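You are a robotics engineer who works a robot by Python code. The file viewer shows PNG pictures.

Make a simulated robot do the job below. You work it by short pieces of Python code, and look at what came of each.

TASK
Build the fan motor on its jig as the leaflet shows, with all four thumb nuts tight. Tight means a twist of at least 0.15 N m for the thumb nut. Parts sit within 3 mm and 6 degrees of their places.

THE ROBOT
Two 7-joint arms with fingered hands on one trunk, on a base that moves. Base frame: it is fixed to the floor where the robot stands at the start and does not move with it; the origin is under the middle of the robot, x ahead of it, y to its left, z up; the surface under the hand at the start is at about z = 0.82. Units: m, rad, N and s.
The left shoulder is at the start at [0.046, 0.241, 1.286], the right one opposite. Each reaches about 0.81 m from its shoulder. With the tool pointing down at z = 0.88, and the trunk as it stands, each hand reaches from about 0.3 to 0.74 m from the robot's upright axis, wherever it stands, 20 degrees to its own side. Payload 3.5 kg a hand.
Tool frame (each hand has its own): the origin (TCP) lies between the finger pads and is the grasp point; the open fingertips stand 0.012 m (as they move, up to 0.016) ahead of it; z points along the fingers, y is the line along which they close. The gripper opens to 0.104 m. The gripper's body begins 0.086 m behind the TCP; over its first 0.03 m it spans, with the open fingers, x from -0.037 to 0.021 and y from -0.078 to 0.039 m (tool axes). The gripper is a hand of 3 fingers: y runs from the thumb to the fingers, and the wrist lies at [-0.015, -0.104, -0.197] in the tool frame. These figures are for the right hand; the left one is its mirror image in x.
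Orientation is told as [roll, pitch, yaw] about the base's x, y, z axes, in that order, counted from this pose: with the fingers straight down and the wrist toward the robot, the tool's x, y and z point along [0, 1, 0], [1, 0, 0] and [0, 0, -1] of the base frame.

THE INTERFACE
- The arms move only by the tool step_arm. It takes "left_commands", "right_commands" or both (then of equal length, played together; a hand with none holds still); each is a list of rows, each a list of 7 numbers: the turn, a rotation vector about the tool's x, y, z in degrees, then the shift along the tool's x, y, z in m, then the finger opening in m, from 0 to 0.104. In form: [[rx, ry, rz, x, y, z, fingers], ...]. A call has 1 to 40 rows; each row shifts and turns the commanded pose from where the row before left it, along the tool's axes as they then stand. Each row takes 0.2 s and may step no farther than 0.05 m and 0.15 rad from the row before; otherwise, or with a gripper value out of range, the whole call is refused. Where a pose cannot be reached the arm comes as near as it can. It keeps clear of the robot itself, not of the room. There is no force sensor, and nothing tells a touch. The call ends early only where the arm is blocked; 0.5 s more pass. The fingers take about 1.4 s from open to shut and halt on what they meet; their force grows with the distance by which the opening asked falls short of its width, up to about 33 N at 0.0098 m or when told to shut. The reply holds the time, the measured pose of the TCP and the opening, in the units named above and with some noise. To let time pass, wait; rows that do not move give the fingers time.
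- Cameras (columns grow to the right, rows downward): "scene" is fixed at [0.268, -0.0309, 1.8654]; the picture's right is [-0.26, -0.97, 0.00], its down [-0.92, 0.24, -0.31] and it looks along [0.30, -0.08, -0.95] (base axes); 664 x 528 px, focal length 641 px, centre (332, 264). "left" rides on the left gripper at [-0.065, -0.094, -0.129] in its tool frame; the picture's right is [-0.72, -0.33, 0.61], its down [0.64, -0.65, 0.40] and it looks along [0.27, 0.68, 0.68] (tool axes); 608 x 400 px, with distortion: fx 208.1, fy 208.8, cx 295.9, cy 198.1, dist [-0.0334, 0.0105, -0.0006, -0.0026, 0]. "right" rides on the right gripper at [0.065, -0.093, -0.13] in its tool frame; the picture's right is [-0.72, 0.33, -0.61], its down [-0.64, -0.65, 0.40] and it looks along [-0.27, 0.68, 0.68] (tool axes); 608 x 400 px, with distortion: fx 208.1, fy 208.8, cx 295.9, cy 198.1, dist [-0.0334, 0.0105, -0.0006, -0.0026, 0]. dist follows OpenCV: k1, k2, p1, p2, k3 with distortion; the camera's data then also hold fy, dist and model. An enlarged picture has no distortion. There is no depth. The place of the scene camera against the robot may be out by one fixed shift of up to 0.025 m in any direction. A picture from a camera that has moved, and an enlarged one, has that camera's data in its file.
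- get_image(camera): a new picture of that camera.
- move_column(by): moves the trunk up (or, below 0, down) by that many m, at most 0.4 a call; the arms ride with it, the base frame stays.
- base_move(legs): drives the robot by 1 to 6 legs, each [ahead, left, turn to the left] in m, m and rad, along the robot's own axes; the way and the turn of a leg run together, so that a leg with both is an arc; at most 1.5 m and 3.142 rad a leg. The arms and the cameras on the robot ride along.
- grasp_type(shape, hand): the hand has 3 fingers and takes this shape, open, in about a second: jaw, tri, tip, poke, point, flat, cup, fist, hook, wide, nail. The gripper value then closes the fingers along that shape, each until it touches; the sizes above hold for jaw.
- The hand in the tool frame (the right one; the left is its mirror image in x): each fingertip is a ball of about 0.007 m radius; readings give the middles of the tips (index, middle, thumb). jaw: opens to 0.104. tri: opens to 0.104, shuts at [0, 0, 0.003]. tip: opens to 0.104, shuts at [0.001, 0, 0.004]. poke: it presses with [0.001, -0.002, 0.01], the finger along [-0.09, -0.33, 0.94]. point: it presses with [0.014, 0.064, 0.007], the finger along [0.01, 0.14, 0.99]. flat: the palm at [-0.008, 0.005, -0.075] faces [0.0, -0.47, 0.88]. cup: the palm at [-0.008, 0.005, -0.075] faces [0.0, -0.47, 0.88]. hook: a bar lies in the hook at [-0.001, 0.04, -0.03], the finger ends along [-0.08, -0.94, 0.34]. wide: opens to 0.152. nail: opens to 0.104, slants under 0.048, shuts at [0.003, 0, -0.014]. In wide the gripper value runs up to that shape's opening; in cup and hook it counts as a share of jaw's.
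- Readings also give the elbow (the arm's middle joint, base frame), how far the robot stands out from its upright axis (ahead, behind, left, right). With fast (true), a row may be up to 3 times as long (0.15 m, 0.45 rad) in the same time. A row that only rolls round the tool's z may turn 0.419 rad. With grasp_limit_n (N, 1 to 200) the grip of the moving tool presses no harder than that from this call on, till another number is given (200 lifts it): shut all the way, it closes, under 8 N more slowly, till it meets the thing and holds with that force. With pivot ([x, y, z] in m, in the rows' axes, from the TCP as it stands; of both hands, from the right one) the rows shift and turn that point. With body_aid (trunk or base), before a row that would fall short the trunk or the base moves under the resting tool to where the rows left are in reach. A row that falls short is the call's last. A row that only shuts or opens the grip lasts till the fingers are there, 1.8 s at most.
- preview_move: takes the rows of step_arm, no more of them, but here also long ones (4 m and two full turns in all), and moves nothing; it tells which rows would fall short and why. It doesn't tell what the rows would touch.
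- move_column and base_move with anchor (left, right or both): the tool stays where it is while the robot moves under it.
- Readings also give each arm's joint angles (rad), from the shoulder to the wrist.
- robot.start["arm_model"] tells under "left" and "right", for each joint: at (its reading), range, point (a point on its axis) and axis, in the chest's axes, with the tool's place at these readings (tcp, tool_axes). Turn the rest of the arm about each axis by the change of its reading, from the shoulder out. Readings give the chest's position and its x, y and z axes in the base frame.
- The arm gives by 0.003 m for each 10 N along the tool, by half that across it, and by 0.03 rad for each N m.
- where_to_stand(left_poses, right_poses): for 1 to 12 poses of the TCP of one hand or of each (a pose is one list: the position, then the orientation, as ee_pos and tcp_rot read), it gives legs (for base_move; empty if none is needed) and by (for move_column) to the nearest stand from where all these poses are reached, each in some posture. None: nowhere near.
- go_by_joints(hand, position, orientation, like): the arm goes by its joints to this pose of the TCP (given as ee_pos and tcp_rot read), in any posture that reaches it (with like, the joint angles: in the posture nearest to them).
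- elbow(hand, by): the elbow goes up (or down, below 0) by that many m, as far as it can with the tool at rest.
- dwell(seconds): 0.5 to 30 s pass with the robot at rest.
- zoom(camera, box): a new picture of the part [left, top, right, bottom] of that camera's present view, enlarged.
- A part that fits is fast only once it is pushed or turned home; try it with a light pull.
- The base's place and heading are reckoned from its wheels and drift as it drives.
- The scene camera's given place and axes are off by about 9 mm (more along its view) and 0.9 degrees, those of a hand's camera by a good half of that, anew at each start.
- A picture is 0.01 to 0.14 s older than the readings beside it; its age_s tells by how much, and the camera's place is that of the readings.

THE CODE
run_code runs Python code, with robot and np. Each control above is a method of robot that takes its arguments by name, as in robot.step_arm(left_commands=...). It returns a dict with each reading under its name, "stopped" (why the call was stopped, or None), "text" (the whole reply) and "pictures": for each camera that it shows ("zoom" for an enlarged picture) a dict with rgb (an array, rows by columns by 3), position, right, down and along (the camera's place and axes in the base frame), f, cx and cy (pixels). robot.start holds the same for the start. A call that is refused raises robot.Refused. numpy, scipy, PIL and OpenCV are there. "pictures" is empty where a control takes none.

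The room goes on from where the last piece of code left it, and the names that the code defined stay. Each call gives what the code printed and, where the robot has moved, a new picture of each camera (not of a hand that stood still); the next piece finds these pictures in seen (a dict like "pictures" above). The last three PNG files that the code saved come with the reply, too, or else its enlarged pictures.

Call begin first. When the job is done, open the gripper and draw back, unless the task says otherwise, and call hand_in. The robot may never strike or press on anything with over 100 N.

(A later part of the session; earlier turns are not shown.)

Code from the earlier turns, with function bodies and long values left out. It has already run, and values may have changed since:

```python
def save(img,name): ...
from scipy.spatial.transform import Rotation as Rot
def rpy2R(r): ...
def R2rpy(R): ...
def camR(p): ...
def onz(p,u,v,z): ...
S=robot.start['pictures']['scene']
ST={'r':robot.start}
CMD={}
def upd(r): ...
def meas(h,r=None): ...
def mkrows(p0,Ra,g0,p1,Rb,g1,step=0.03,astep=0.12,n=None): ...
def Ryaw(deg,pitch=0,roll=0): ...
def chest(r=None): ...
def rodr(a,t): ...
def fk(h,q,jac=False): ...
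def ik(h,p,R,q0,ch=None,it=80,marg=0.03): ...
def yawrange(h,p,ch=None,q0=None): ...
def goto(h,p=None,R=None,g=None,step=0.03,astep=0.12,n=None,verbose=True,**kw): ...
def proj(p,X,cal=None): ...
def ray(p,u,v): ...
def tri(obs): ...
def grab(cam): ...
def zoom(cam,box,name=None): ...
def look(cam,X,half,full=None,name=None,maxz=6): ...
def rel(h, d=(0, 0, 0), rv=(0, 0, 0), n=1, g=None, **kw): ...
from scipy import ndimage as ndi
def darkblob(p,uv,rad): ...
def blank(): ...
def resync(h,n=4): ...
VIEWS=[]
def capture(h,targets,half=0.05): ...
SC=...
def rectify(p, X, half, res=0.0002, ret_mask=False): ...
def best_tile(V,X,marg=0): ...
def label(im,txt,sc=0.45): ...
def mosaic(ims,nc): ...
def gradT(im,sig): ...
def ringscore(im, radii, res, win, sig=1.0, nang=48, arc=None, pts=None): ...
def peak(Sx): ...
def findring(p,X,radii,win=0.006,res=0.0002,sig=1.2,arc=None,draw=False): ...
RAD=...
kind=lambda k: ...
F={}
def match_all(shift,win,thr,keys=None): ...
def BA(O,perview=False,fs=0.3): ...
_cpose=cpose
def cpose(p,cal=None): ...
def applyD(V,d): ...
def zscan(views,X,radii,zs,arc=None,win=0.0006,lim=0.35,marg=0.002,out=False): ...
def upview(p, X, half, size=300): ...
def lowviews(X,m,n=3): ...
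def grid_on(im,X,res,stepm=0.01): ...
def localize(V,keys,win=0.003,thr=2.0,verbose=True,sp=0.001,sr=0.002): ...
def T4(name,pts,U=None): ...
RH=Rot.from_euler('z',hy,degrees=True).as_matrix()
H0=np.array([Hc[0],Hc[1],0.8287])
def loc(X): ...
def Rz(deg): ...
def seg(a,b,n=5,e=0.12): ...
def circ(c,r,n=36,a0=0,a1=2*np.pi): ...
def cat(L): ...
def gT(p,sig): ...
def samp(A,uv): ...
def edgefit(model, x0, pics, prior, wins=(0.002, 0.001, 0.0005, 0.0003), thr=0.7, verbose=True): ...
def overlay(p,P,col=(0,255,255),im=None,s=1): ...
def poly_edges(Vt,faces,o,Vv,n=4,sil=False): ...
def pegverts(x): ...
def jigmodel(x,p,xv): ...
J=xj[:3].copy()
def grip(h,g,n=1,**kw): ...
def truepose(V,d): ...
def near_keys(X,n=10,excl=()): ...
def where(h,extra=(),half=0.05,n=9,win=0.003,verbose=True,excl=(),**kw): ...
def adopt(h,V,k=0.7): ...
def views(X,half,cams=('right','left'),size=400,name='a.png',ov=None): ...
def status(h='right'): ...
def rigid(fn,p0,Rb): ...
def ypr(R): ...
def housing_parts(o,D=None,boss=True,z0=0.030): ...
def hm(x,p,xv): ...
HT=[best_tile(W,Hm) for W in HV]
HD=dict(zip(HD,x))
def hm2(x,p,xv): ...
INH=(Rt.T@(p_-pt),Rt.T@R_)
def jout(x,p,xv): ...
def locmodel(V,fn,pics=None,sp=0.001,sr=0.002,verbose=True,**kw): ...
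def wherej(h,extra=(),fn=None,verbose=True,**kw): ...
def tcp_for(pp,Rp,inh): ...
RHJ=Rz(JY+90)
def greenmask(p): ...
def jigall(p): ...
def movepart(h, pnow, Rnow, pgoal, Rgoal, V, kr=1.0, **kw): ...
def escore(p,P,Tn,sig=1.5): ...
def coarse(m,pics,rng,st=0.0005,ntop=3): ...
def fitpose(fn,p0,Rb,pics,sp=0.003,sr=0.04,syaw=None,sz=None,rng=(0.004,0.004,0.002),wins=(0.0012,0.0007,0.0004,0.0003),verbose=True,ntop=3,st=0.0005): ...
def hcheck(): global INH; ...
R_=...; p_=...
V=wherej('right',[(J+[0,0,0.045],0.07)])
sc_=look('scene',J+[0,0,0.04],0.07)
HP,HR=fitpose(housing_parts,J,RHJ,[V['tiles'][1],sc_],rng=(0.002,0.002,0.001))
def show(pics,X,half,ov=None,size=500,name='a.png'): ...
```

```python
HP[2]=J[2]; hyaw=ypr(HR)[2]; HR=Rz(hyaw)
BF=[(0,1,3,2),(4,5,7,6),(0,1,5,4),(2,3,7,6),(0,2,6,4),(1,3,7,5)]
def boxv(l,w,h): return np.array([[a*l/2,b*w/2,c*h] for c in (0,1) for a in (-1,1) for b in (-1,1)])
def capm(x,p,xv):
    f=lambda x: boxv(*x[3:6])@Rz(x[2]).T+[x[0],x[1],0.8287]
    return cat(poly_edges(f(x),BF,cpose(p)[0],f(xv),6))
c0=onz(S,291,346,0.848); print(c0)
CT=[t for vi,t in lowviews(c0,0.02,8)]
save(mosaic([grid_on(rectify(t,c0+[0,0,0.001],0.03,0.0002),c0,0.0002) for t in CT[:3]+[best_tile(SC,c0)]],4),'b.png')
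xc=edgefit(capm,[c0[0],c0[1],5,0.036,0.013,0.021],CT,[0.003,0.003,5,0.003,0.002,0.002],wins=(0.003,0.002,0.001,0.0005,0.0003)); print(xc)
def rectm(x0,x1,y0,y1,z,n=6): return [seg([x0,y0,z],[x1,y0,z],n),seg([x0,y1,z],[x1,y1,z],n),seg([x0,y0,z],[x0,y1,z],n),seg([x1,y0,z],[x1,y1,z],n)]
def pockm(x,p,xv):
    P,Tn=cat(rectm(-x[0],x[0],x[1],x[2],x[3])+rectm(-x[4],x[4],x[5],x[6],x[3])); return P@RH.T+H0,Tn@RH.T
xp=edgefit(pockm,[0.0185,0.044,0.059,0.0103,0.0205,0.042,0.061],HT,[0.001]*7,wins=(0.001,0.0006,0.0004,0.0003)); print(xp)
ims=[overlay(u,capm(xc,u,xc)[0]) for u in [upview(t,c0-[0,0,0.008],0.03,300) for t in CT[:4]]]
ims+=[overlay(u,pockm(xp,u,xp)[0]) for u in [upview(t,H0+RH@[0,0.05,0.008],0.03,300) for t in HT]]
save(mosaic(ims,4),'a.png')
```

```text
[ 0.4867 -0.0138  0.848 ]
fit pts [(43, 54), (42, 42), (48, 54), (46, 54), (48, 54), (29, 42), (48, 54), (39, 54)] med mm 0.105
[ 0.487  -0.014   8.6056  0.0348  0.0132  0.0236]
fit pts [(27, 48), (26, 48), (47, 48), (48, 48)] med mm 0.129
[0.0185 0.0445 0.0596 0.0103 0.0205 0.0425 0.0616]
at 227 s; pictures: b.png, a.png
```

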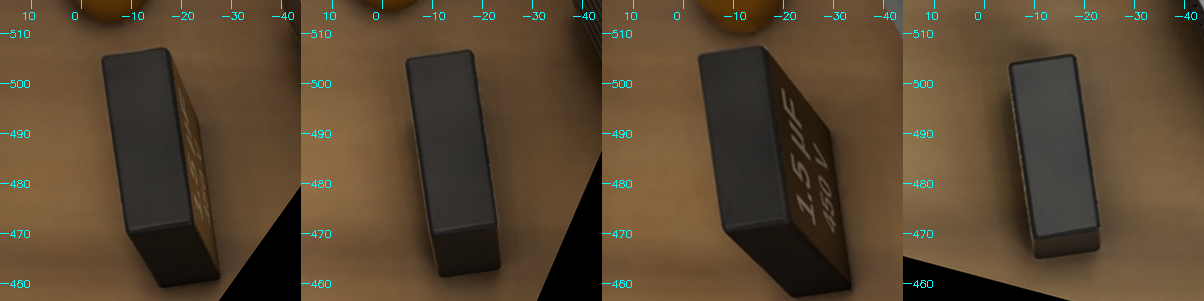

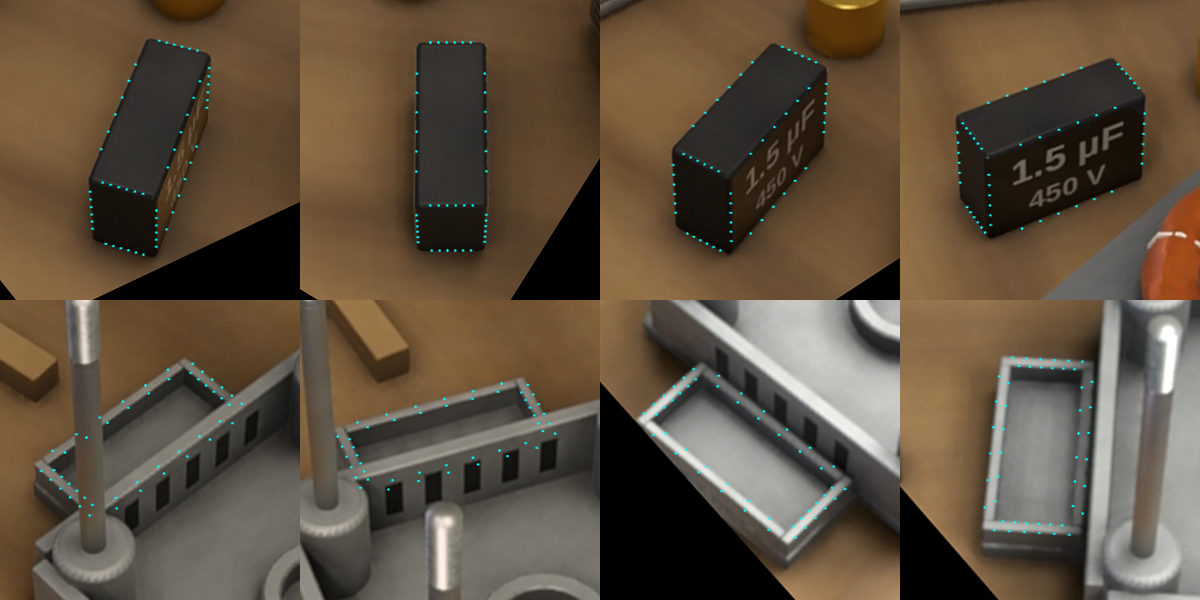

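```python
def shape(h,s,g):
    upd(robot.grasp_type(shape=s,hand=h)); CMD[h][2]=0.104; grip(h,0.07,3); r=grip(h,g,4); upd(robot.dwell(seconds=0.5)); print(s,ST['r'][h+'_grip_width'],ST['r'][h+'_fingertips'])
def servo(h,p,R,loc,tol=0.0007,nmax=4,step=0.004,k=0.8,verbose=False):
    goto(h,p,R,step=step,verbose=False)
    for i in range(nmax):
        V=loc(); e=V['true'][0]-p; er=np.degrees(np.linalg.norm(Rot.from_matrix(V['true'][1]@R.T).as_rotvec()))
        print('  servo err',(e*1000).round(1),'rot %.2f'%er)
        if (np.abs(e).max()<tol and er<0.6) or i==nmax-1: break
        if np.abs(e).max()>0.008: print('large error'); break
        adopt(h,V,k); goto(h,p,R,verbose=False)
    return V
lt=lambda h='right',**kw: (lambda: where(h,verbose=False,**kw))
goto('right',[0.49,-0.12,0.96],Ryaw(15))
shape('right','tip',0.046)
RC=Rz(xc[2]); C0=np.array([xc[0],xc[1],0.8287])
Rg=Ryaw(xc[2])@Rot.from_euler('y',-15,degrees=True).as_matrix(); print('hand leans to',-Rg[:,2])
Pg=C0+[0,0,0.0185]-Rg@[0.001,0,0.003]
goto('right',Pg+[0,0,0.07],Rg)
goto('right',Pg+[0,0,0.025],Rg,step=0.015)
V=servo('right',Pg+[0,0,0.016],Rg,lt(),tol=0.001)
views(C0+[0,0,0.025],0.05,size=450);
```

```text
right at [ 0.4904 -0.1206  0.9588] err mm [ 0.4 -0.6 -1.2] rot err deg [-0.04 -0.07 -0.22] grip 0.0965 t 229.5
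tip 0.0446 [[0.0005, 0.0298, 0.0034], [-0.0088, -0.0035, -0.0477], [-0.0004, -0.0302, 0.0029]]
hand leans to [-0.0387  0.2559  0.9659]
right at [ 0.4886 -0.0153  0.9182] err mm [ 1.6 -1.1 -2.2] rot err deg [-0.17 -0.08 -0.53] grip 0.0446 t 235.6
right at [ 0.4879 -0.0146  0.8749] err mm [ 0.9 -0.4 -0.5] rot err deg [-0.12 -0.08 -0.47] grip 0.0446 t 236.6
  servo err [-0.9 -2.2  0. ] rot 0.44
  servo err [ 0.9  0.9 -2.2] rot 0.18
  servo err [ 3.8 -0.4 -0.3] rot 0.22
  servo err [-3.8  1.6  0.9] rot 0.53
at 241 s; pictures: scene, right, a.png
```

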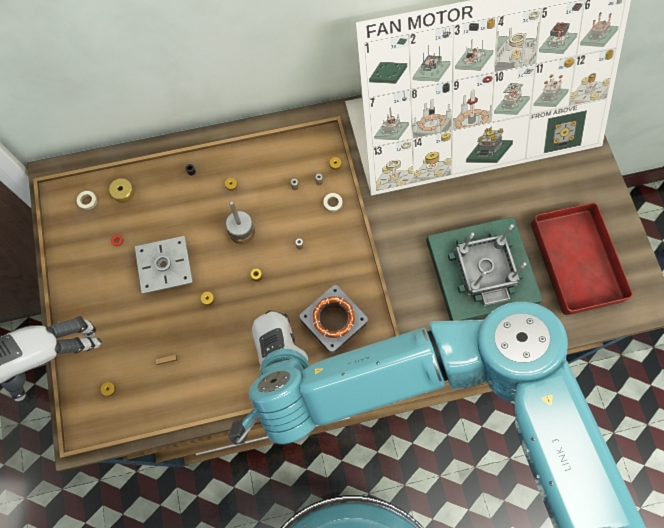

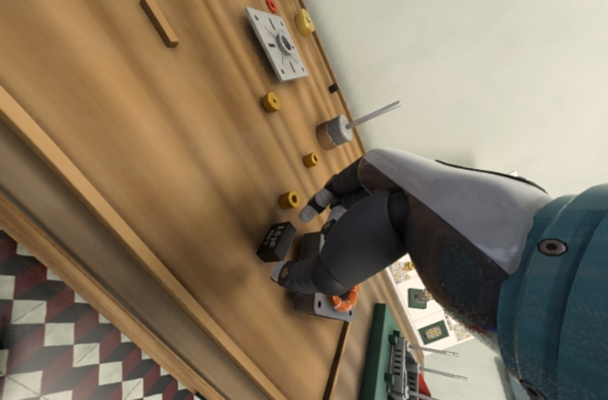

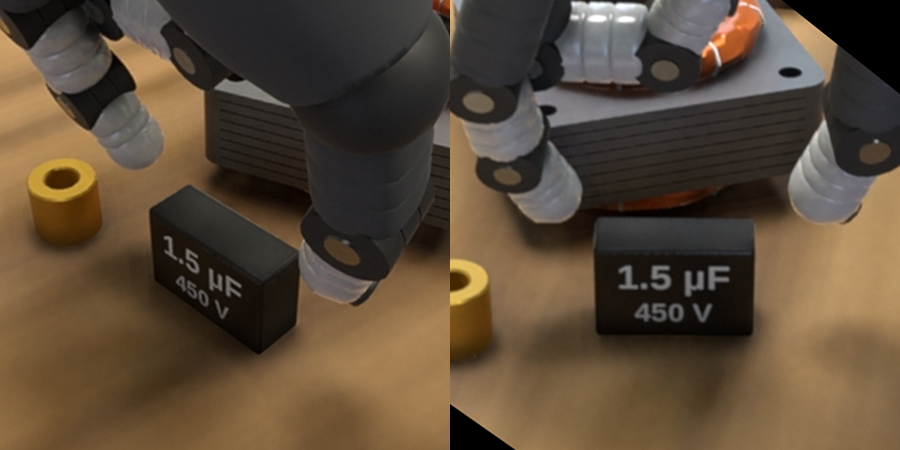

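```python
goto('right',CMD['right'][0]+[0,0,0.02])
def logrow(tag):
    V=where('right',verbose=False,n=6); r=ST['r']; cp,cR=chest()
    print(tag,'true-cmd',(V['err'][0]*1000).round(1),'read-cmd',((meas('right')[0]-CMD['right'][0])*1000).round(1),r['right_joint angles'],cp)
logrow('start')
for d in [(0,0,0),(0,0,0),(0.001,0,0),(0,0,0),(0.001,0,0),(0.001,0,0),(-0.003,0,0),(0,0,0),(0,0,0.002),(0,0,-0.002),(0,0,0),(0,0.002,0),(0,-0.002,0),(0.003,0,0),(-0.003,0,0)]:
    goto('right',CMD['right'][0]+d,verbose=False); logrow(str(np.array(d)*1000))
blank()
```

```text
right at [ 0.4844 -0.0125  0.8869] err mm [-2.6  1.7  0.5] rot err deg [ 0.1   0.42 -0.36] grip 0.0446 t 241.8
start true-cmd [-2.9  2.7  0.9] read-cmd [-2.6  1.9  0.6] [1.463, 0.18, -1.723, 1.742, 0.642, -1.59, 1.412] [ 0.0449 -0.0007  1.2076]
[0 0 0] true-cmd [-3.   2.8  0.8] read-cmd [-2.7  2.   0.6] [1.463, 0.18, -1.723, 1.74, 0.642, -1.59, 1.412] [ 0.0449 -0.0007  1.2076]
[0 0 0] true-cmd [-3.   2.7  0.9] read-cmd [-2.7  1.9  0.6] [1.463, 0.18, -1.723, 1.74, 0.642, -1.59, 1.412] [ 0.0449 -0.0007  1.2076]
[1. 0. 0.] true-cmd [-4.   2.7  0.8] read-cmd [-3.7  1.9  0.6] [1.463, 0.18, -1.723, 1.74, 0.642, -1.59, 1.412] [ 0.0449 -0.0007  1.2076]
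[0 0 0] true-cmd [-4.   2.7  0.8] read-cmd [-3.7  1.9  0.6] [1.463, 0.18, -1.723, 1.74, 0.642, -1.59, 1.412] [ 0.0449 -0.0007  1.2076]
[1. 0. 0.] true-cmd [-0.9  3.6  0.8] read-cmd [-1.8  3.   1. ] [1.463, 0.176, -1.723, 1.735, 0.644, -1.587, 1.408] [ 0.0449 -0.0007  1.2076]
[1. 0. 0.] true-cmd [-2.4  3.7 -0.3] read-cmd [-2.1  2.9  0.3] [1.463, 0.178, -1.721, 1.728, 0.644, -1.583, 1.403] [ 0.0449 -0.0007  1.2076]
[-3.  0.  0.] true-cmd [-0.2 -0.2 -0.4] read-cmd [-0.4  1.1 -0.4] [1.459, 0.18, -1.723, 1.738, 0.641, -1.588, 1.41] [ 0.0449 -0.0007  1.2076]
[0 0 0] true-cmd [-0.2 -0.  -0.4] read-cmd [-0.4  1.2 -0.3] [1.459, 0.18, -1.723, 1.738, 0.641, -1.588, 1.41] [ 0.0449 -0.0007  1.2076]
[0. 0. 2.] true-cmd [-2.9  2.2  1.8] read-cmd [-1.4  2.4  0.5] [1.463, 0.18, -1.719, 1.742, 0.644, -1.592, 1.408] [ 0.0449 -0.0007  1.2076]
[ 0.  0. -2.] true-cmd [-1.3  3.3 -0.7] read-cmd [-2.3  1.9 -0.5] [1.459, 0.18, -1.723, 1.738, 0.639, -1.588, 1.408] [ 0.0449 -0.0007  1.2076]
[0 0 0] true-cmd [-1.3  3.2 -0.7] read-cmd [-2.3  1.8 -0.4] [1.459, 0.18, -1.723, 1.738, 0.639, -1.588, 1.408] [ 0.0449 -0.0007  1.2076]
[0. 2. 0.] true-cmd [-1.2  3.2  0.6] read-cmd [-1.4  2.6 -0.2] [1.457, 0.173, -1.721, 1.733, 0.639, -1.592, 1.41] [ 0.0449 -0.0007  1.2076]
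[ 0. -2.  0.] true-cmd [-3.8  2.9  0.7] read-cmd [-3.3  2.2 -0.1] [1.457, 0.178, -1.721, 1.742, 0.639, -1.592, 1.41] [ 0.0449 -0.0007  1.2076]
[3. 0. 0.] true-cmd [-3.3  2.7  0.3] read-cmd [-2.6  1.9 -0.7] [1.457, 0.182, -1.719, 1.731, 0.639, -1.583, 1.401] [ 0.0449 -0.0007  1.2076]
[-3.  0.  0.] true-cmd [-1.8  0.   1.1] read-cmd [-2.1  0.8  0.2] [1.456, 0.182, -1.719, 1.744, 0.637, -1.592, 1.408] [ 0.0449 -0.0007  1.2076]
at 256 s; pictures: scene, right, a.png
```

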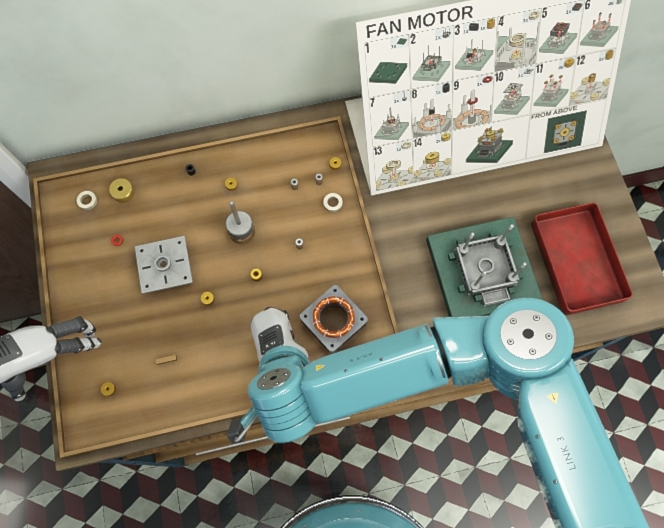

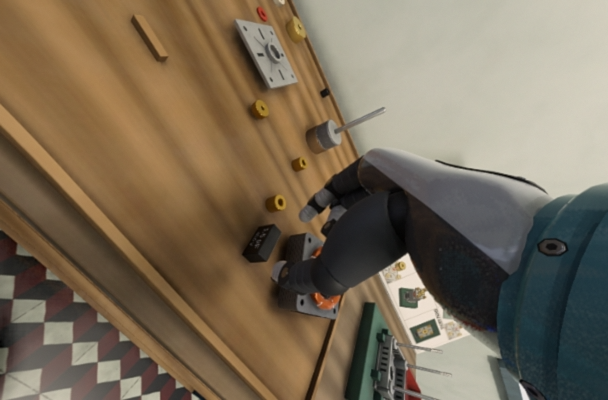

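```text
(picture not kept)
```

```python
def gravt(h,q,ch=None):
    cp,cR=ch or chest(); p,R,Jc,P=fk(h,q,True); g=cR.T@[0,0,-9.81]
    pts=[((P[2]+P[3])/2,2.0,3),((P[3]+P[5])/2,1.5,4),((P[5]+P[6])/2,0.6,6),(P[6]*0.6+p*0.4,1.0,7)]
    tau=np.array([sum(m*np.cross(c-P[i],g)@Jc[3:,i] for c,m,k in pts if k>i) for i in range(7)])
    return tau,np.linalg.norm(Jc[:3],axis=0)
print(gravt('right',ST['r']['right_joint angles']),ST['r']['right_elbow'])
print(gravt('right',[0.394, 0.59, -0.485, 2.091, 0.607, -1.375, 0.202]))
goto('right',CMD['right'][0]+[0,0,0.02])
r=upd(robot.elbow(hand='right',by=-0.10)); print(r['right_elbow'],r['right_joint angles'],gravt('right',r['right_joint angles']),[l for l in r['text'].split('\n') if 'elbow' in l])
logrow('start')
for d in [(0.002,0,0),(0.001,0,0),(-0.003,0,0),(0,0,0.002),(0,0,-0.002),(0,0.002,0),(0,-0.002,0),(0.003,0,0),(-0.003,0,0),(0,0,-0.01),(0,0,-0.01)]:
    goto('right',CMD['right'][0]+d,verbose=False); logrow(str(np.array(d)*1000))
blank()
```

```text
(array([-13.7771,   1.1848,  -7.2426,  -1.4527,   0.7112,   0.1881,   0.0013]), array([0.5266, 0.5342, 0.3754, 0.3374, 0.2236, 0.2205, 0.0384])) [0.3557, -0.2691, 1.132]
(array([-9.3082, -2.5658, -4.5937, -5.2743,  0.0434, -0.6475, -0.0366]), array([0.5185, 0.4493, 0.4061, 0.3519, 0.2233, 0.2226, 0.0384]))
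right at [ 0.4847 -0.0128  0.9083] err mm [-2.3  1.4  1.9] rot err deg [ 0.16  0.37 -0.3 ] grip 0.0446 t 257.0
[0.3284, -0.2605, 1.0473] [1.119, 0.161, -1.293, 1.775, 0.319, -1.812, 1.047] (array([-13.0617,   2.7715,  -6.2858,  -3.5001,   0.715 ,  -0.0786,   0.001 ]), array([0.5146, 0.5622, 0.3075, 0.3113, 0.2162, 0.2204, 0.0384])) ['left_elbow: [0.2295, 0.4632, 1.0786]', 'right_elbow: [0.3284, -0.2605, 1.0473]']
start true-cmd [-1.1  0.7  1.4] read-cmd [-1.3  0.9  1. ] [1.121, 0.161, -1.293, 1.775, 0.319, -1.812, 1.049] [0.0467 0.0002 1.207 ]
[2. 0. 0.] true-cmd [-1.3  1.4  1.2] read-cmd [-2.   0.9  1.6] [1.122, 0.161, -1.292, 1.77, 0.321, -1.806, 1.045] [0.0467 0.0002 1.207 ]
[1. 0. 0.] true-cmd [-2.   2.1 -0.6] read-cmd [-1.5  2.5  0.8] [1.122, 0.159, -1.292, 1.763, 0.321, -1.803, 1.044] [0.0467 0.0002 1.207 ]
[-3.  0.  0.] true-cmd [-1.3  0.6 -0.9] read-cmd [-1.7  1.6 -1. ] [1.119, 0.161, -1.293, 1.773, 0.318, -1.81, 1.047] [0.0467 0.0002 1.207 ]
[0. 0. 2.] true-cmd [-0.1  4.2  0.5] read-cmd [-0.4  3.2  0.2] [1.121, 0.159, -1.29, 1.775, 0.321, -1.813, 1.047] [0.0467 0.0002 1.207 ]
[ 0.  0. -2.] true-cmd [-1.7  2.6  0.7] read-cmd [-1.4  1.5  0.2] [1.117, 0.161, -1.293, 1.773, 0.318, -1.81, 1.047] [0.0467 0.0002 1.207 ]
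[0. 2. 0.] true-cmd [-3.   1.4 -0.3] read-cmd [-2.3  1.8 -0.3] [1.117, 0.154, -1.293, 1.768, 0.316, -1.812, 1.049] [0.0467 0.0002 1.207 ]
[ 0. -2.  0.] true-cmd [-3.   3.9  0.3] read-cmd [-2.8  3.1  0.9] [1.115, 0.159, -1.293, 1.777, 0.316, -1.813, 1.049] [0.0467 0.0002 1.207 ]
[3. 0. 0.] true-cmd [-3.7  2.3 -0.2] read-cmd [-3.   1.4  0.4] [1.119, 0.161, -1.29, 1.768, 0.318, -1.805, 1.044] [0.0467 0.0002 1.207 ]
[-3.  0.  0.] true-cmd [-3.2  3.   0.9] read-cmd [-2.2  3.5  0.4] [1.115, 0.159, -1.292, 1.775, 0.316, -1.812, 1.047] [0.0467 0.0002 1.207 ]
[  0.   0. -10.] true-cmd [-2.1  1.2  1.5] read-cmd [-2.2  1.7  0.8] [1.1, 0.162, -1.304, 1.765, 0.3, -1.792, 1.052] [0.0467 0.0002 1.207 ]
[  0.   0. -10.] true-cmd [-1.5  1.2 -0.1] read-cmd [-1.7  1.7  0.5] [1.084, 0.164, -1.314, 1.747, 0.284, -1.768, 1.056] [0.0467 0.0002 1.207 ]
at 270 s; pictures: scene, a.png
```

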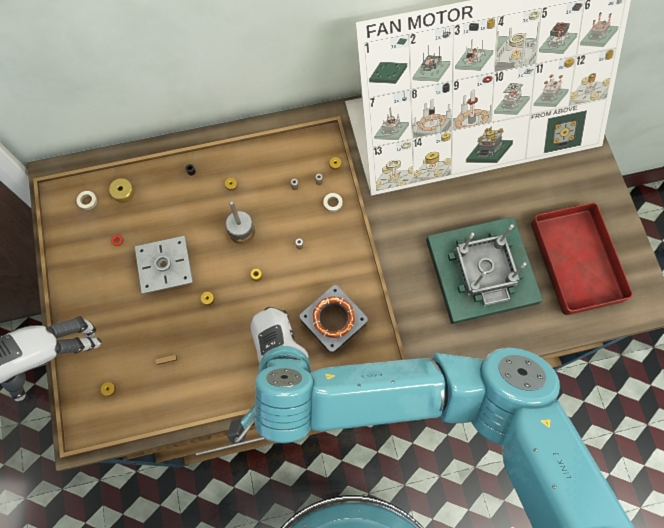

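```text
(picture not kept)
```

```python
f=grab('right'); u,v=proj(f,F['bushA'])[0]; box=[u-51,v-34,u+51,v+34]
z0=zoom('right',box); P0,_=findring(z0,F['bushA'],RAD['bush'],0.005); c00=CMD['right'][0].copy()
def logrow2(tag):
    V=where('right',verbose=False,n=7); r=ST['r']; cp,cR=chest(); z=dict(z0); z['rgb']=zoom('right',box)['rgb']
    P1,_=findring(z,P0,RAD['bush'],0.007); pf=cp+cR@fk('right',r['right_joint angles'])[0]; c=CMD['right'][0]
    print(tag,'true',(V['err'][0]*1000).round(1),np.degrees(V['err'][1]).round(2),'read',((meas('right')[0]-c)*1000).round(1),'fk',((pf-c)*1000).round(1),'img',((P0-P1-(c-c00))*1000).round(1)[:2],r['right_joint angles'])
for d in [(0.002,0,0),(0.001,0,0),(-0.003,0,0),(0,0.002,0),(0,-0.002,0),(0,0.002,0),(0,-0.002,0),(0.003,0,0),(-0.003,0,0),(0.003,0,0),(-0.003,0,0)]:
    goto('right',CMD['right'][0]+d,verbose=False); logrow2(str(np.array(d)*1000))
V=where('right',n=7)
blank()
```

```text
[2. 0. 0.] true [-1.8  0.8  1. ] [ 0.1   0.26 -0.2 ] read [-2.3  1.1  0. ] fk [-1.   1.3 -0. ] img [ 0.  -0.6] [1.086, 0.164, -1.312, 1.742, 0.286, -1.763, 1.052]
[1. 0. 0.] true [-2.1  1.5  0.5] [ 0.1   0.26 -0.2 ] read [-2.1  1.5  0.5] fk [-0.7  0.9 -0. ] img [ 0.1 -0.9] [1.087, 0.164, -1.311, 1.738, 0.286, -1.761, 1.051]
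[-3.  0.  0.] true [-3.2  0.   2.4] [ 0.1   0.26 -0.18] read [-2.5  0.6  0.9] fk [-0.3  0.1  0.3] img [ 0.4 -1.4] [1.084, 0.168, -1.312, 1.751, 0.284, -1.768, 1.054]
[0. 2. 0.] true [-2.   3.4  0.2] [ 0.16  0.25 -0.19] read [-1.8  2.3  0.2] fk [-0.6  1.3  0.4] img [ 0.2 -0.7] [1.084, 0.159, -1.312, 1.744, 0.283, -1.768, 1.054]
[ 0. -2.  0.] true [-1.9  1.7  1.2] [ 0.12  0.29 -0.18] read [-1.7  1.8  1.3] fk [-0.6  1.3  0.6] img [-0.1 -0.1] [1.084, 0.164, -1.312, 1.749, 0.283, -1.77, 1.054]
[0. 2. 0.] true [-4.3  1.2  2.3] [ 0.14  0.28 -0.18] read [-3.1  1.2  1.3] fk [-0.4  0.7  1.5] img [ 1.2 -1.1] [1.086, 0.159, -1.311, 1.745, 0.284, -1.772, 1.054]
[ 0. -2.  0.] true [-1.7  1.5  1.9] [ 0.11  0.26 -0.19] read [-2.4  1.7  1.5] fk [-0.9  1.3  1.2] img [ 0.3 -0.4] [1.084, 0.164, -1.311, 1.751, 0.283, -1.772, 1.054]
[3. 0. 0.] true [-3.   1.6  1.7] [ 0.11  0.29 -0.19] read [-3.4  2.1  1.4] fk [-1.1  1.5  0.6] img [-0.1  0.1] [1.086, 0.161, -1.309, 1.738, 0.284, -1.765, 1.049]
[-3.  0.  0.] true [-2.7  0.2  1.5] [ 0.17  0.24 -0.21] read [-2.7  0.7  1.5] fk [-1.7  1.5  0.5] img [ 0.1 -0.8] [1.082, 0.164, -1.311, 1.752, 0.283, -1.772, 1.052]
[3. 0. 0.] true [-1.5  1.2  0.8] [ 0.17  0.23 -0.23] read [-2.3  1.3  1.1] fk [-1.4  1.7  0.5] img [ 0.2 -0.7] [1.084, 0.162, -1.307, 1.74, 0.284, -1.763, 1.047]
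[-3.  0.  0.] true [-2.8  1.3  0.7] [ 0.16  0.2  -0.23] read [-3.   0.9  0.4] fk [-1.2  0.3  0.1] img [-0.1 -1. ] [1.08, 0.166, -1.309, 1.752, 0.281, -1.772, 1.052]
loc 6 [-0.02 -0.06  0.01] [0.2 0.4 0.2] res [0.01 0.03 0.02 0.02 0.07 0.06]
right true [ 0.4842 -0.0129  0.887 ] true-cmd mm [-2.7  1.2  0.6] deg [ 0.16  0.2  -0.23]
at 282 s; pictures: scene, a.png
```

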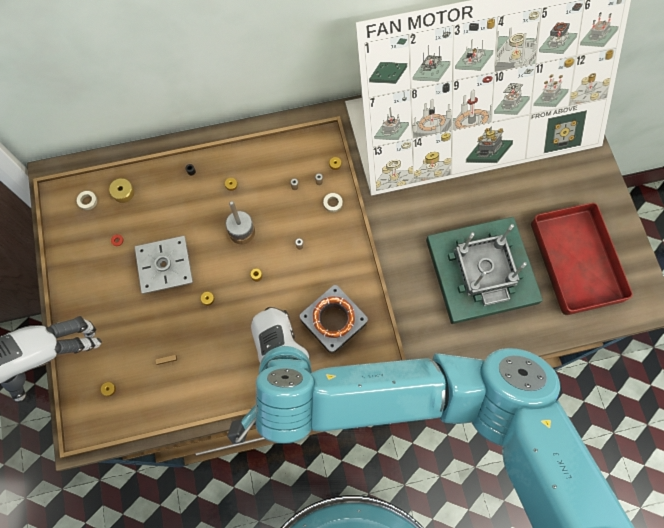

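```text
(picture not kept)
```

```python
HE={'left':[],'right':[]}
def he_add(h,f,r):
    o,R=_cpose(f); pm,Rm=meas(h,r); HE[h].append((Rm.T@(o-pm),Rm.T@R))
for W in VIEWS: he_add(W['cam'],W['full'],W['r'])
def he(h): return np.mean([a for a,_ in HE[h]],0),Rot.from_matrix([b for _,b in HE[h]]).mean().as_matrix()
for h in HE: print(h,len(HE[h]),he(h)[0],np.std([a for a,_ in HE[h]],0)*1000,np.degrees(np.std([Rot.from_matrix(he(h)[1].T@b).as_rotvec() for _,b in HE[h]],0)))
LASTQ={}
def grab(cam):
    r=robot.get_image(camera=cam); p=r['pictures'][cam]; p['cam']=cam
    if cam!='scene':
        q=tuple(ST['r'][cam+'_joint angles'])
        if np.abs(np.array(q)-LASTQ.get(cam,0)).max()>0.004: he_add(cam,p,ST['r']); LASTQ[cam]=np.array(q)
    return p
def truepose(V,d=None):
    o,R=cpose(V['full']); t,Rh=he(V['cam']); Rt=R@Rh.T; return o-Rt@t,Rt
for d in [(0.003,0,0),(-0.003,0,0),(0,0.003,0),(0,-0.003,0)]:
    goto('right',CMD['right'][0]+d,verbose=False); logrow2(str(np.array(d)*1000))
blank()
```

```text
left 13 [-0.0611 -0.0884 -0.132 ] [1.0627 0.6019 0.9964] [0.0752 0.054  0.0953]
right 19 [ 0.0683 -0.0964 -0.1302] [1.0232 0.53   0.8288] [0.0675 0.0652 0.0808]
[3. 0. 0.] true [-2.5  1.   0.8] [ 0.21  0.09 -0.17] read [-2.8  1.   0.1] fk [-1.   1.7  0.9] img [ 0.2 -0.7] [1.084, 0.162, -1.306, 1.74, 0.283, -1.763, 1.047]
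[-3.  0.  0.] true [-1.9  1.6  1. ] [ 0.18  0.13 -0.21] read [-1.6  0.8  1.5] fk [-0.7  1.8  0.3] img [ 0.8 -0.2] [1.08, 0.162, -1.307, 1.747, 0.281, -1.77, 1.051]
[0. 3. 0.] true [-1.4  1.2  0.9] [ 0.17  0.14 -0.21] read [-2.3  1.1  1.2] fk [0.4 1.3 0.9] img [ 1.4 -0.6] [1.082, 0.154, -1.307, 1.738, 0.279, -1.768, 1.049]
[ 0. -3.  0.] true [-2.   1.5  1. ] [ 0.21  0.16 -0.2 ] read [-1.4 -0.2  1.1] fk [-0.3  1.6  0.5] img [ 0.7 -0.2] [1.08, 0.162, -1.307, 1.747, 0.279, -1.77, 1.049]
at 286 s; pictures: scene, a.png
```

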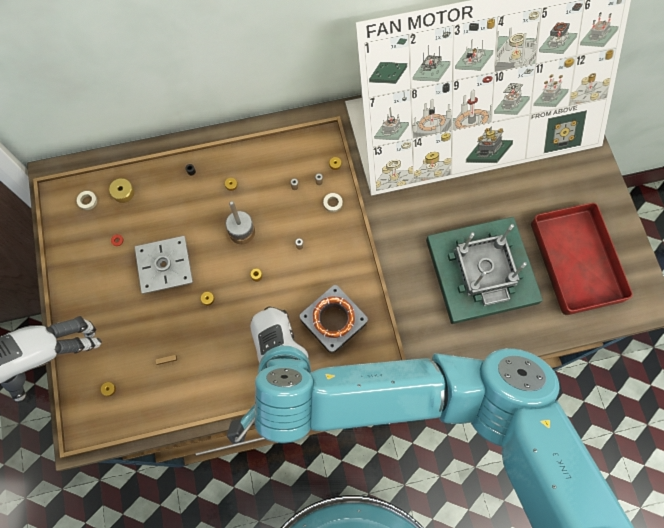

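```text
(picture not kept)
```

```python
V=servo('right',Pg+[0,0,0.016],Rg,lt(),tol=0.0008)
V=servo('right',Pg,Rg,lt(),tol=0.0007)
r=grip('right',0.0,2,grasp_limit_n=8); status()
V=where('right',[C0+[0,0,0.012]],half=0.035)
def cap_parts(o): v=boxv(*xc[3:6]); return poly_edges(v,BF,o,v,6)
p_,R_=fitpose(cap_parts,C0,RC,V['tiles'][:1],sz=0.0003,rng=(0.002,0.002,0)); print('on floor',p_-C0,ypr(R_))
goto('right',Pg+[0,0,0.02],step=0.005)
V=where('right',[C0+[0,0,0.032]],half=0.035); VL=where('left',[C0+[0,0,0.032]],half=0.035)
pics=[V['tiles'][0],VL['tiles'][0]]
p_,R_=fitpose(cap_parts,p_+[0,0,0.02],R_,pics,sr=0.1,rng=(0.002,0.002,0.002)); print('lifted',p_-C0,ypr(R_))
pc,Rc=V['true']; INH=(Rc.T@(p_-pc),Rc.T@R_); print(INH[0])
show(pics,p_+[0,0,0.015],0.035,fitpose.ov,size=400);
```

```text
servo err [-2.8  1.1  0.8] rot 0.33
  servo err [-0.8  0.6 -0.1] rot 0.35
  servo err [ 0.8 -0.2 -0.3] rot 0.21
  servo err [-0.1  0.   0.6] rot 0.24
  servo err [ 0.1  0.1 -0.2] rot 0.19
chest [0.0467, 0.0002, 1.207] q [1.026, 0.166, -1.346, 1.682, 0.222, -1.682, 1.059] grip 0.032 [[0.0007, 0.0219, 0.0038], [-0.0094, -0.0025, -0.05], [0.0007, -0.0239, 0.0031]] ["right joints allow a turn about the tool's z of: [0.698, -2.443]"]
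loc 3 [ 0.07 -0.05 -0.03] [-0.   0.1  0.8] res [0.11 0.01 0.06]
right true [ 0.487  -0.014   0.8503] true-cmd mm [ 0.1  0.2 -0. ] deg [-0.12 -0.06  0.01]
score 1.93 [(40, 54)]
on floor [-0.0003 -0.0004 -0.0001] [0.47 0.71 8.48]
right at [ 0.4859 -0.0142  0.8698] err mm [-1.1 -0.  -0.6] rot err deg [-0.06 -0.07 -0.01] grip 0.0317 t 295.9
loc 7 [-0.04 -0.02 -0.01] [ 0.4 -0.7  0.2] res [0.02 0.03 0.04 0.02 0.03 0.13 0.08]
right true [ 0.4862 -0.0142  0.8703] true-cmd mm [-0.8 -0.  -0.1] deg [-0.16 -0.05  0.07]
loc 4 [-0.02 -0.04 -0.06] [0.2 0.2 1.2] res [0.01 0.08 0.11 0.02]
left true [0.5194 0.3002 0.9601] true-cmd mm [-0.6  0.2  0.1] deg [-0.38  0.03 -0.25]
score 2.48 [(36, 54), (34, 42)]
lifted [-0.0019 -0.0001  0.0207] [0.82 1.64 8.26]
[ 0.0057 -0.0011  0.0201]
at 297 s; pictures: scene, right, a.png
```

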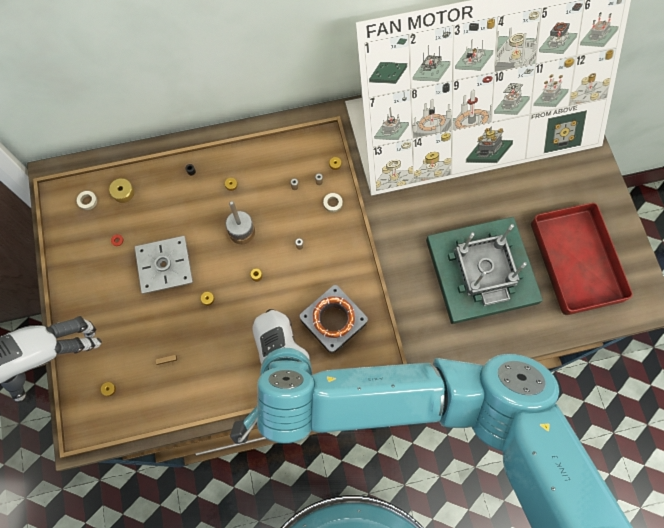

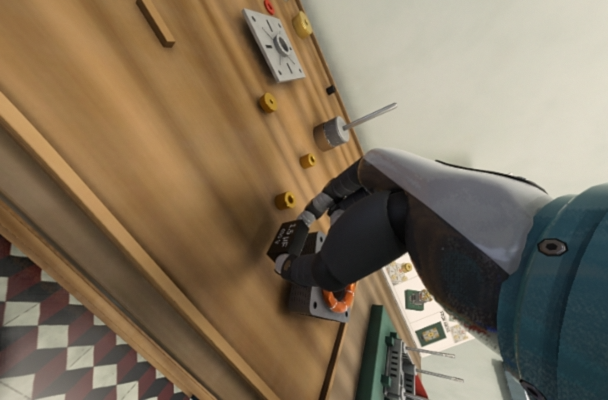

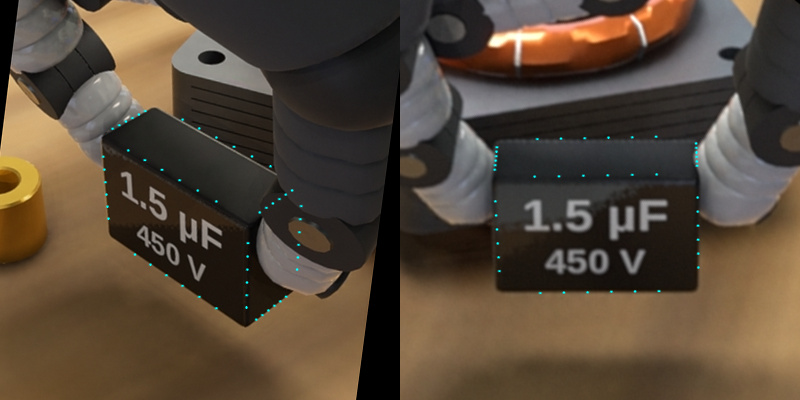

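```python
def pocket_parts():
    x=xp; return rectm(-x[0],x[0],x[1],x[2],x[3])+rectm(-x[4],x[4],x[5],x[6],x[3])
STAGE=dict(boss=True,pocket=True,z0=0.03)
def station(p):
    o=HR.T@(cpose(p)[0]-HP); L=housing_parts(o,boss=STAGE['boss'],z0=STAGE['z0'])
    if STAGE['pocket']: L+=pocket_parts()
    P,Tn=cat(L); return cat([jigall(p),(P@HR.T+HP,Tn@HR.T)])
PK=HP+HR@[0,0.052,0.0047]; print(PK)
goto('right',Pg+[0,0,0.075],step=0.015,verbose=False)
pt,Rt=tcp_for(PK+[-0.04,0,0.055],HR,INH)
goto('right',[0.45,-0.2,0.93],Ryaw(45)@Rot.from_euler('y',-15,degrees=True).as_matrix(),astep=0.1,verbose=False)
goto('right',pt,Rt,astep=0.1)
pt,Rt=tcp_for(PK+[0,0,0.028],HR,INH); goto('right',pt,Rt,step=0.012); status()
def pcheck(fn,half,off,h='right',extra=('scene',),sr=0.05,rng=(0.0015,0.0015,0.0015),goal=None,fnloc=None,upd_inh=True,sp=0.002,**kw):
    global INH
    c=CMD[h][0]+CMD[h][1]@(INH[0]+INH[1]@np.array(off))
    V=wherej(h,[(c,half)],fn=fnloc or station,verbose=False); pc,Rc=V['true']; pics=[V['tiles'][1]]
    print('  loc',edgefit.q,'true-cmd',(V['err'][0]*1000).round(1))
    for e in extra:
        if e=='scene': pics.append(look('scene',c,half))
        else:
            W=wherej(e,[(c,half)],fn=fnloc or station,verbose=False); pics.append(W['tiles'][1])
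    p_,R_=fitpose(fn,pc+Rc@INH[0],Rc@INH[1],pics,sp=sp,sr=sr,rng=rng,**kw); new=(Rc.T@(p_-pc),Rc.T@R_)
    print('  part',((p_-(0 if goal is None else goal))*1000).round(1),ypr(R_),'in-hand change',((new[0]-INH[0])*1000).round(1))
    if upd_inh: INH=new
    V['pics']=pics; return V,p_,R_
V,p_,R_=pcheck(cap_parts,0.04,[0,0,0.004],goal=PK)
show(V['pics'],PK+[0,0,0.02],0.045,lambda u:np.vstack([fitpose.ov(u),station(u)[0]]));
```

```text
[ 0.4791 -0.3449  0.8494]
right at [ 0.4386 -0.3433  0.9249] err mm [-0.5  1.1 -0.4] rot err deg [ 0.11 -0.27  0.36] grip 0.0316 t 302.0
right at [ 0.4799 -0.3432  0.8975] err mm [ 0.8  1.2 -0.8] rot err deg [ 0.05 -0.15  0.25] grip 0.0316 t 303.4
chest [0.0455, -0.0005, 1.2074] q [1.004, 1.237, -1.073, 1.616, 1.988, -0.995, -1.529] grip 0.0316 [[0.0007, 0.0219, 0.0038], [-0.0081, -0.002, -0.059], [0.0007, -0.0239, 0.0031]] ["right joints allow a turn about the tool's z of: [0.698, -2.269]"]
  loc [(180, 288)] true-cmd [ 0.8  2.4 -0.7]
score 1.18 [(40, 54), (3, 54)]
  part [ 1.  3. 26.] [ 0.61  0.5  86.98] in-hand change [0.3 0.6 1.3]
at 304 s; pictures: scene, right, a.png
```

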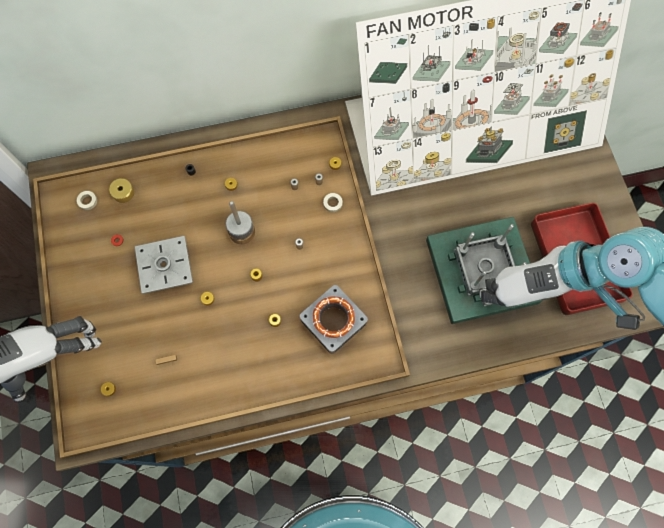

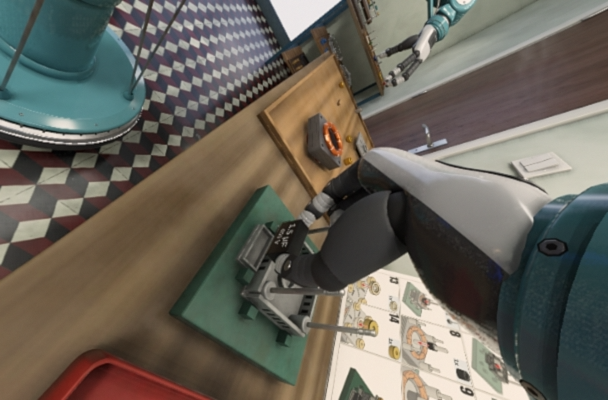

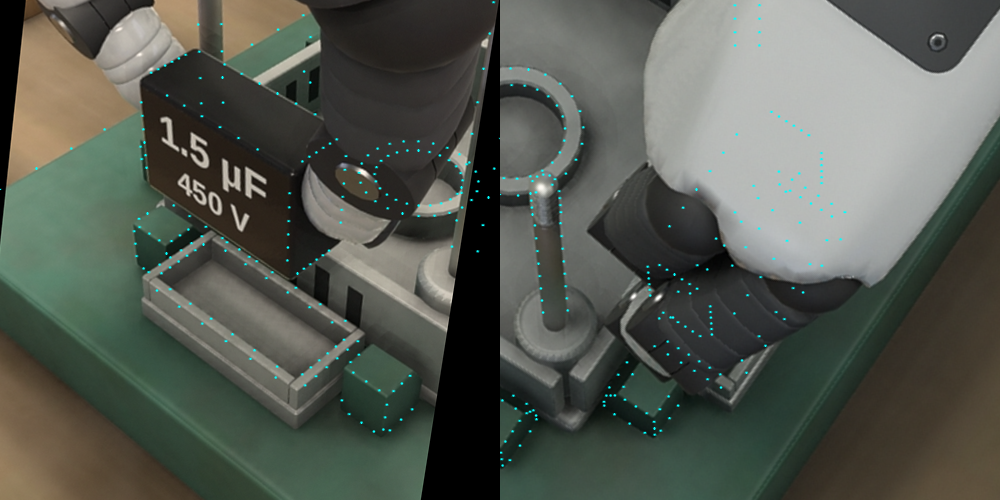

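```python
INH=(np.array([0.0058,-0.0006,0.0211]),INH[1])
pc,Rc=V['true']; p_=pc+Rc@INH[0]
movepart('right',p_,R_,PK+[0,0,0.0085],HR,V,kr=0.7,step=0.005)
for i in range(3):
    V,p_,R_=pcheck(cap_parts,0.04,[0,0,0.004],goal=PK,extra=(),sp=0.0004,rng=None,upd_inh=False)
    if np.abs(p_-PK)[:2].max()<0.0004: break
    if i<2: movepart('right',p_,R_,PK+[0,0,0.0085],HR,V,kr=0.5,verbose=False)
show(V['pics'],PK+[0,0,0.012],0.035,lambda u:np.vstack([fitpose.ov(u),station(u)[0]]),size=600);
```

```text
right at [ 0.4783 -0.3476  0.8787] err mm [ 0.5 -0.1 -1.8] rot err deg [-0.06 -0.24  0.04] grip 0.0316 t 305.1
  loc [(157, 285)] true-cmd [ 1.5  1.5 -0.9]
score 1.88 [(35, 54)]
  part [ 1.  -1.1  8.4] [-1.21  0.65 87.45] in-hand change [-0.3 -0.2 -0. ]
  loc [(171, 295)] true-cmd [ 2.   1.3 -1.2]
score 1.95 [(35, 54)]
  part [ 0.4 -0.1  8.2] [-0.45  0.19 87.56] in-hand change [-0.3 -0.2 -0. ]
  loc [(166, 294)] true-cmd [ 2.2  1.2 -1.2]
score 2.04 [(35, 54)]
  part [ 0.3 -0.2  8.4] [-0.6   0.34 87.44] in-hand change [-0.3 -0.2 -0. ]
at 307 s; pictures: scene, right, a.png
```

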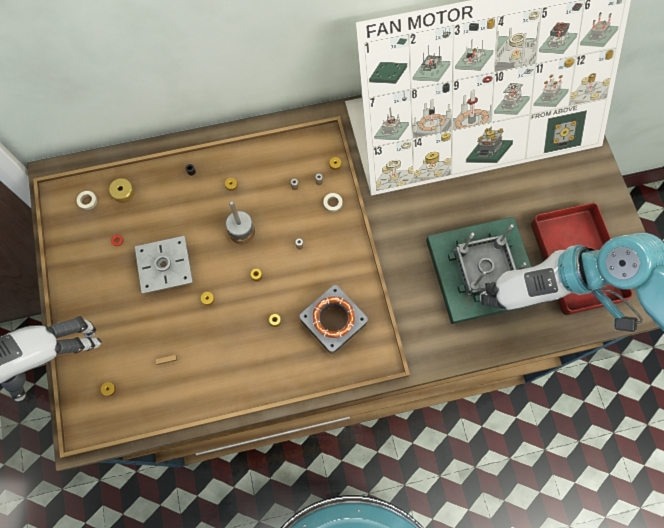

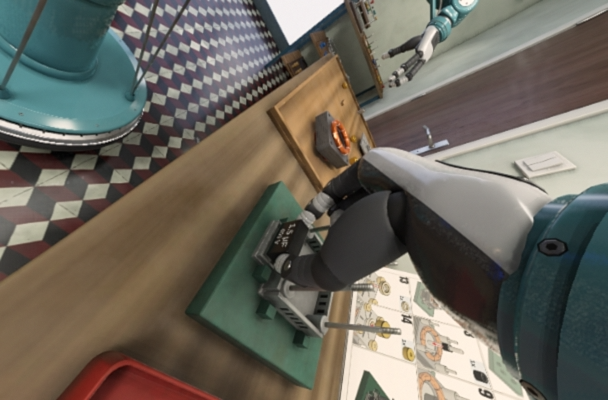

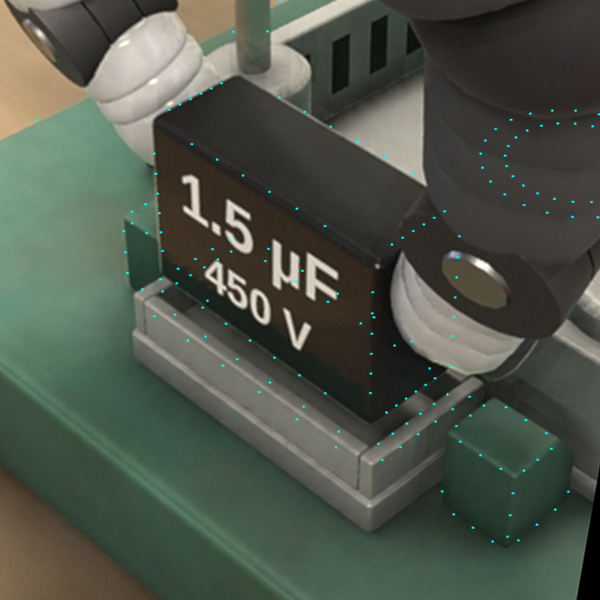

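```python
movepart('right',p_,R_,PK+[0,0,0.0035],HR,V,kr=0.3,step=0.0013)
V,p_,R_=pcheck(cap_parts,0.04,[0,0,0.004],goal=PK,extra=(),sp=0.0007,rng=(0.0005,0.0005,0.002),upd_inh=False)
a=upview(V['pics'][0],PK+[0,0,0.012],0.035,450)
if p_[2]-PK[2]<0.0048:
    movepart('right',p_,R_,PK+[0,0,-0.001],HR,V,kr=0.3,step=0.0013)
    V,p_,R_=pcheck(cap_parts,0.04,[0,0,0.004],goal=PK,extra=(),sp=0.0007,rng=(0.0005,0.0005,0.002),upd_inh=False)
b=upview(V['pics'][0],PK+[0,0,0.012],0.035,450); save(np.hstack([a['rgb'],b['rgb']]),'a.png')
```

```text
right at [ 0.4786 -0.3457  0.8776] err mm [2.2 0.6 1.7] rot err deg [ 0.09 -0.15 -0.19] grip 0.0316 t 308.4
  loc [(157, 271)] true-cmd [2.  1.7 0.1]
score 2.28 [(42, 54)]
  part [-0.4  1.3  4.8] [ 1.96 -0.93 88.03] in-hand change [-0.2  0.6  0.1]
right at [ 0.4785 -0.347   0.8721] err mm [2.  0.5 2. ] rot err deg [ 0.38 -0.15 -0.1 ] grip 0.0287 t 310.1
  loc [(128, 275)] true-cmd [3.8 1.6 0.6]
score 1.28 [(17, 54)]
  part [ 1.9 -0.1  1.5] [ 2.75 -0.8  89.42] in-hand change [-0.9  0.6 -1.8]
at 311 s; pictures: scene, right, a.png
```

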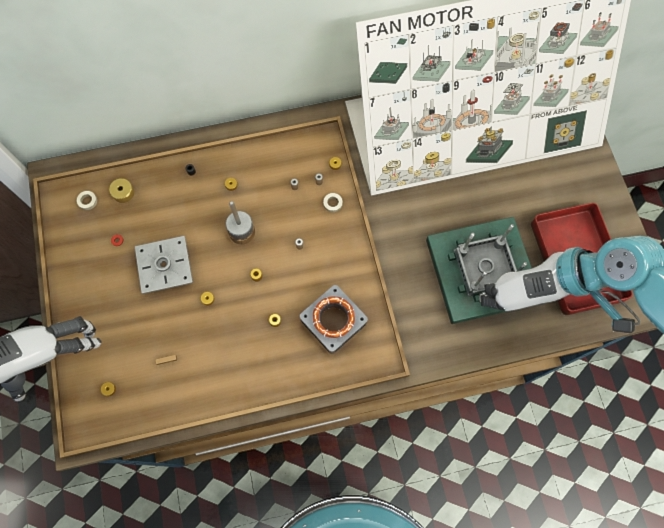

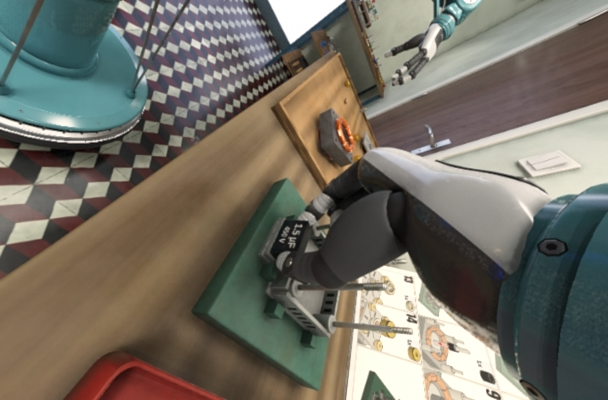

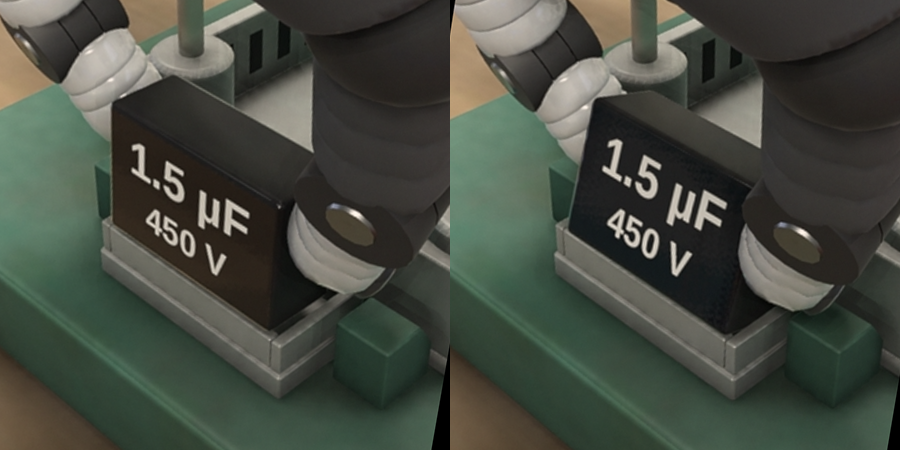

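```python
goto('right',CMD['right'][0]+[0,0,0.009],step=0.003)
print(yawrange('left',[0.46,-0.12,0.95]),yawrange('left',[0.42,-0.14,0.95]))
goto('left',[0.48,0.1,0.97],Ryaw(-70)); goto('left',[0.45,-0.12,0.94],Ryaw(-72)); status('left')
V=wherej('right',[(PK+[0,0,0.012],0.04)],fn=station); VL=wherej('left',[(PK+[0,0,0.012],0.04)],fn=station)
pics=[V['tiles'][1],VL['tiles'][1]]
show(pics,PK+[0,0,0.015],0.04,lambda u:station(u)[0],size=600);
```

```text
right at [ 0.4772 -0.3493  0.8792] err mm [ 0.7 -1.8  0.1] rot err deg [ 0.38 -0.03 -0.1 ] grip 0.0286 t 311.6
[-140, 10] [-150, 0]
left at [0.4776 0.0997 0.9716] err mm [-2.4 -0.3  1.6] rot err deg [ 0.18  0.   -0.13] grip 0.1037 t 313.5
left at [ 0.4512 -0.1202  0.9405] err mm [ 1.2 -0.2  0.5] rot err deg [-0.11 -0.22 -0.25] grip 0.1037 t 315.6
chest [0.0441, -0.0005, 1.2103] q [1.07, 0.014, -1.019, 1.555, 0.901, -1.344, -0.056] grip 0.1037 [[-0.007, 0.0585, 0.003], [0.0115, 0.0594, 0.005], [-0.0004, -0.0591, 0.0019]] ["left joints allow a turn about the tool's z of: [1.222, -1.571]"]
fit pts [(119, 272)] med mm 0.157
right d [-0.01 -0.01 -0.01] [0.6 0.9 0.9] true [ 0.4775 -0.347   0.8794] true-cmd [1.  0.5 0.3] [ 0.22 -0.16 -0.05]
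fit pts [(170, 269)] med mm 0.17
left d [0.02 0.   0.  ] [-0.5  0.4 -0.7] true [ 0.4517 -0.1199  0.9405] true-cmd [1.7 0.1 0.5] [-0.11 -0.08 -0.05]
at 317 s; pictures: scene, right, left, a.png
```

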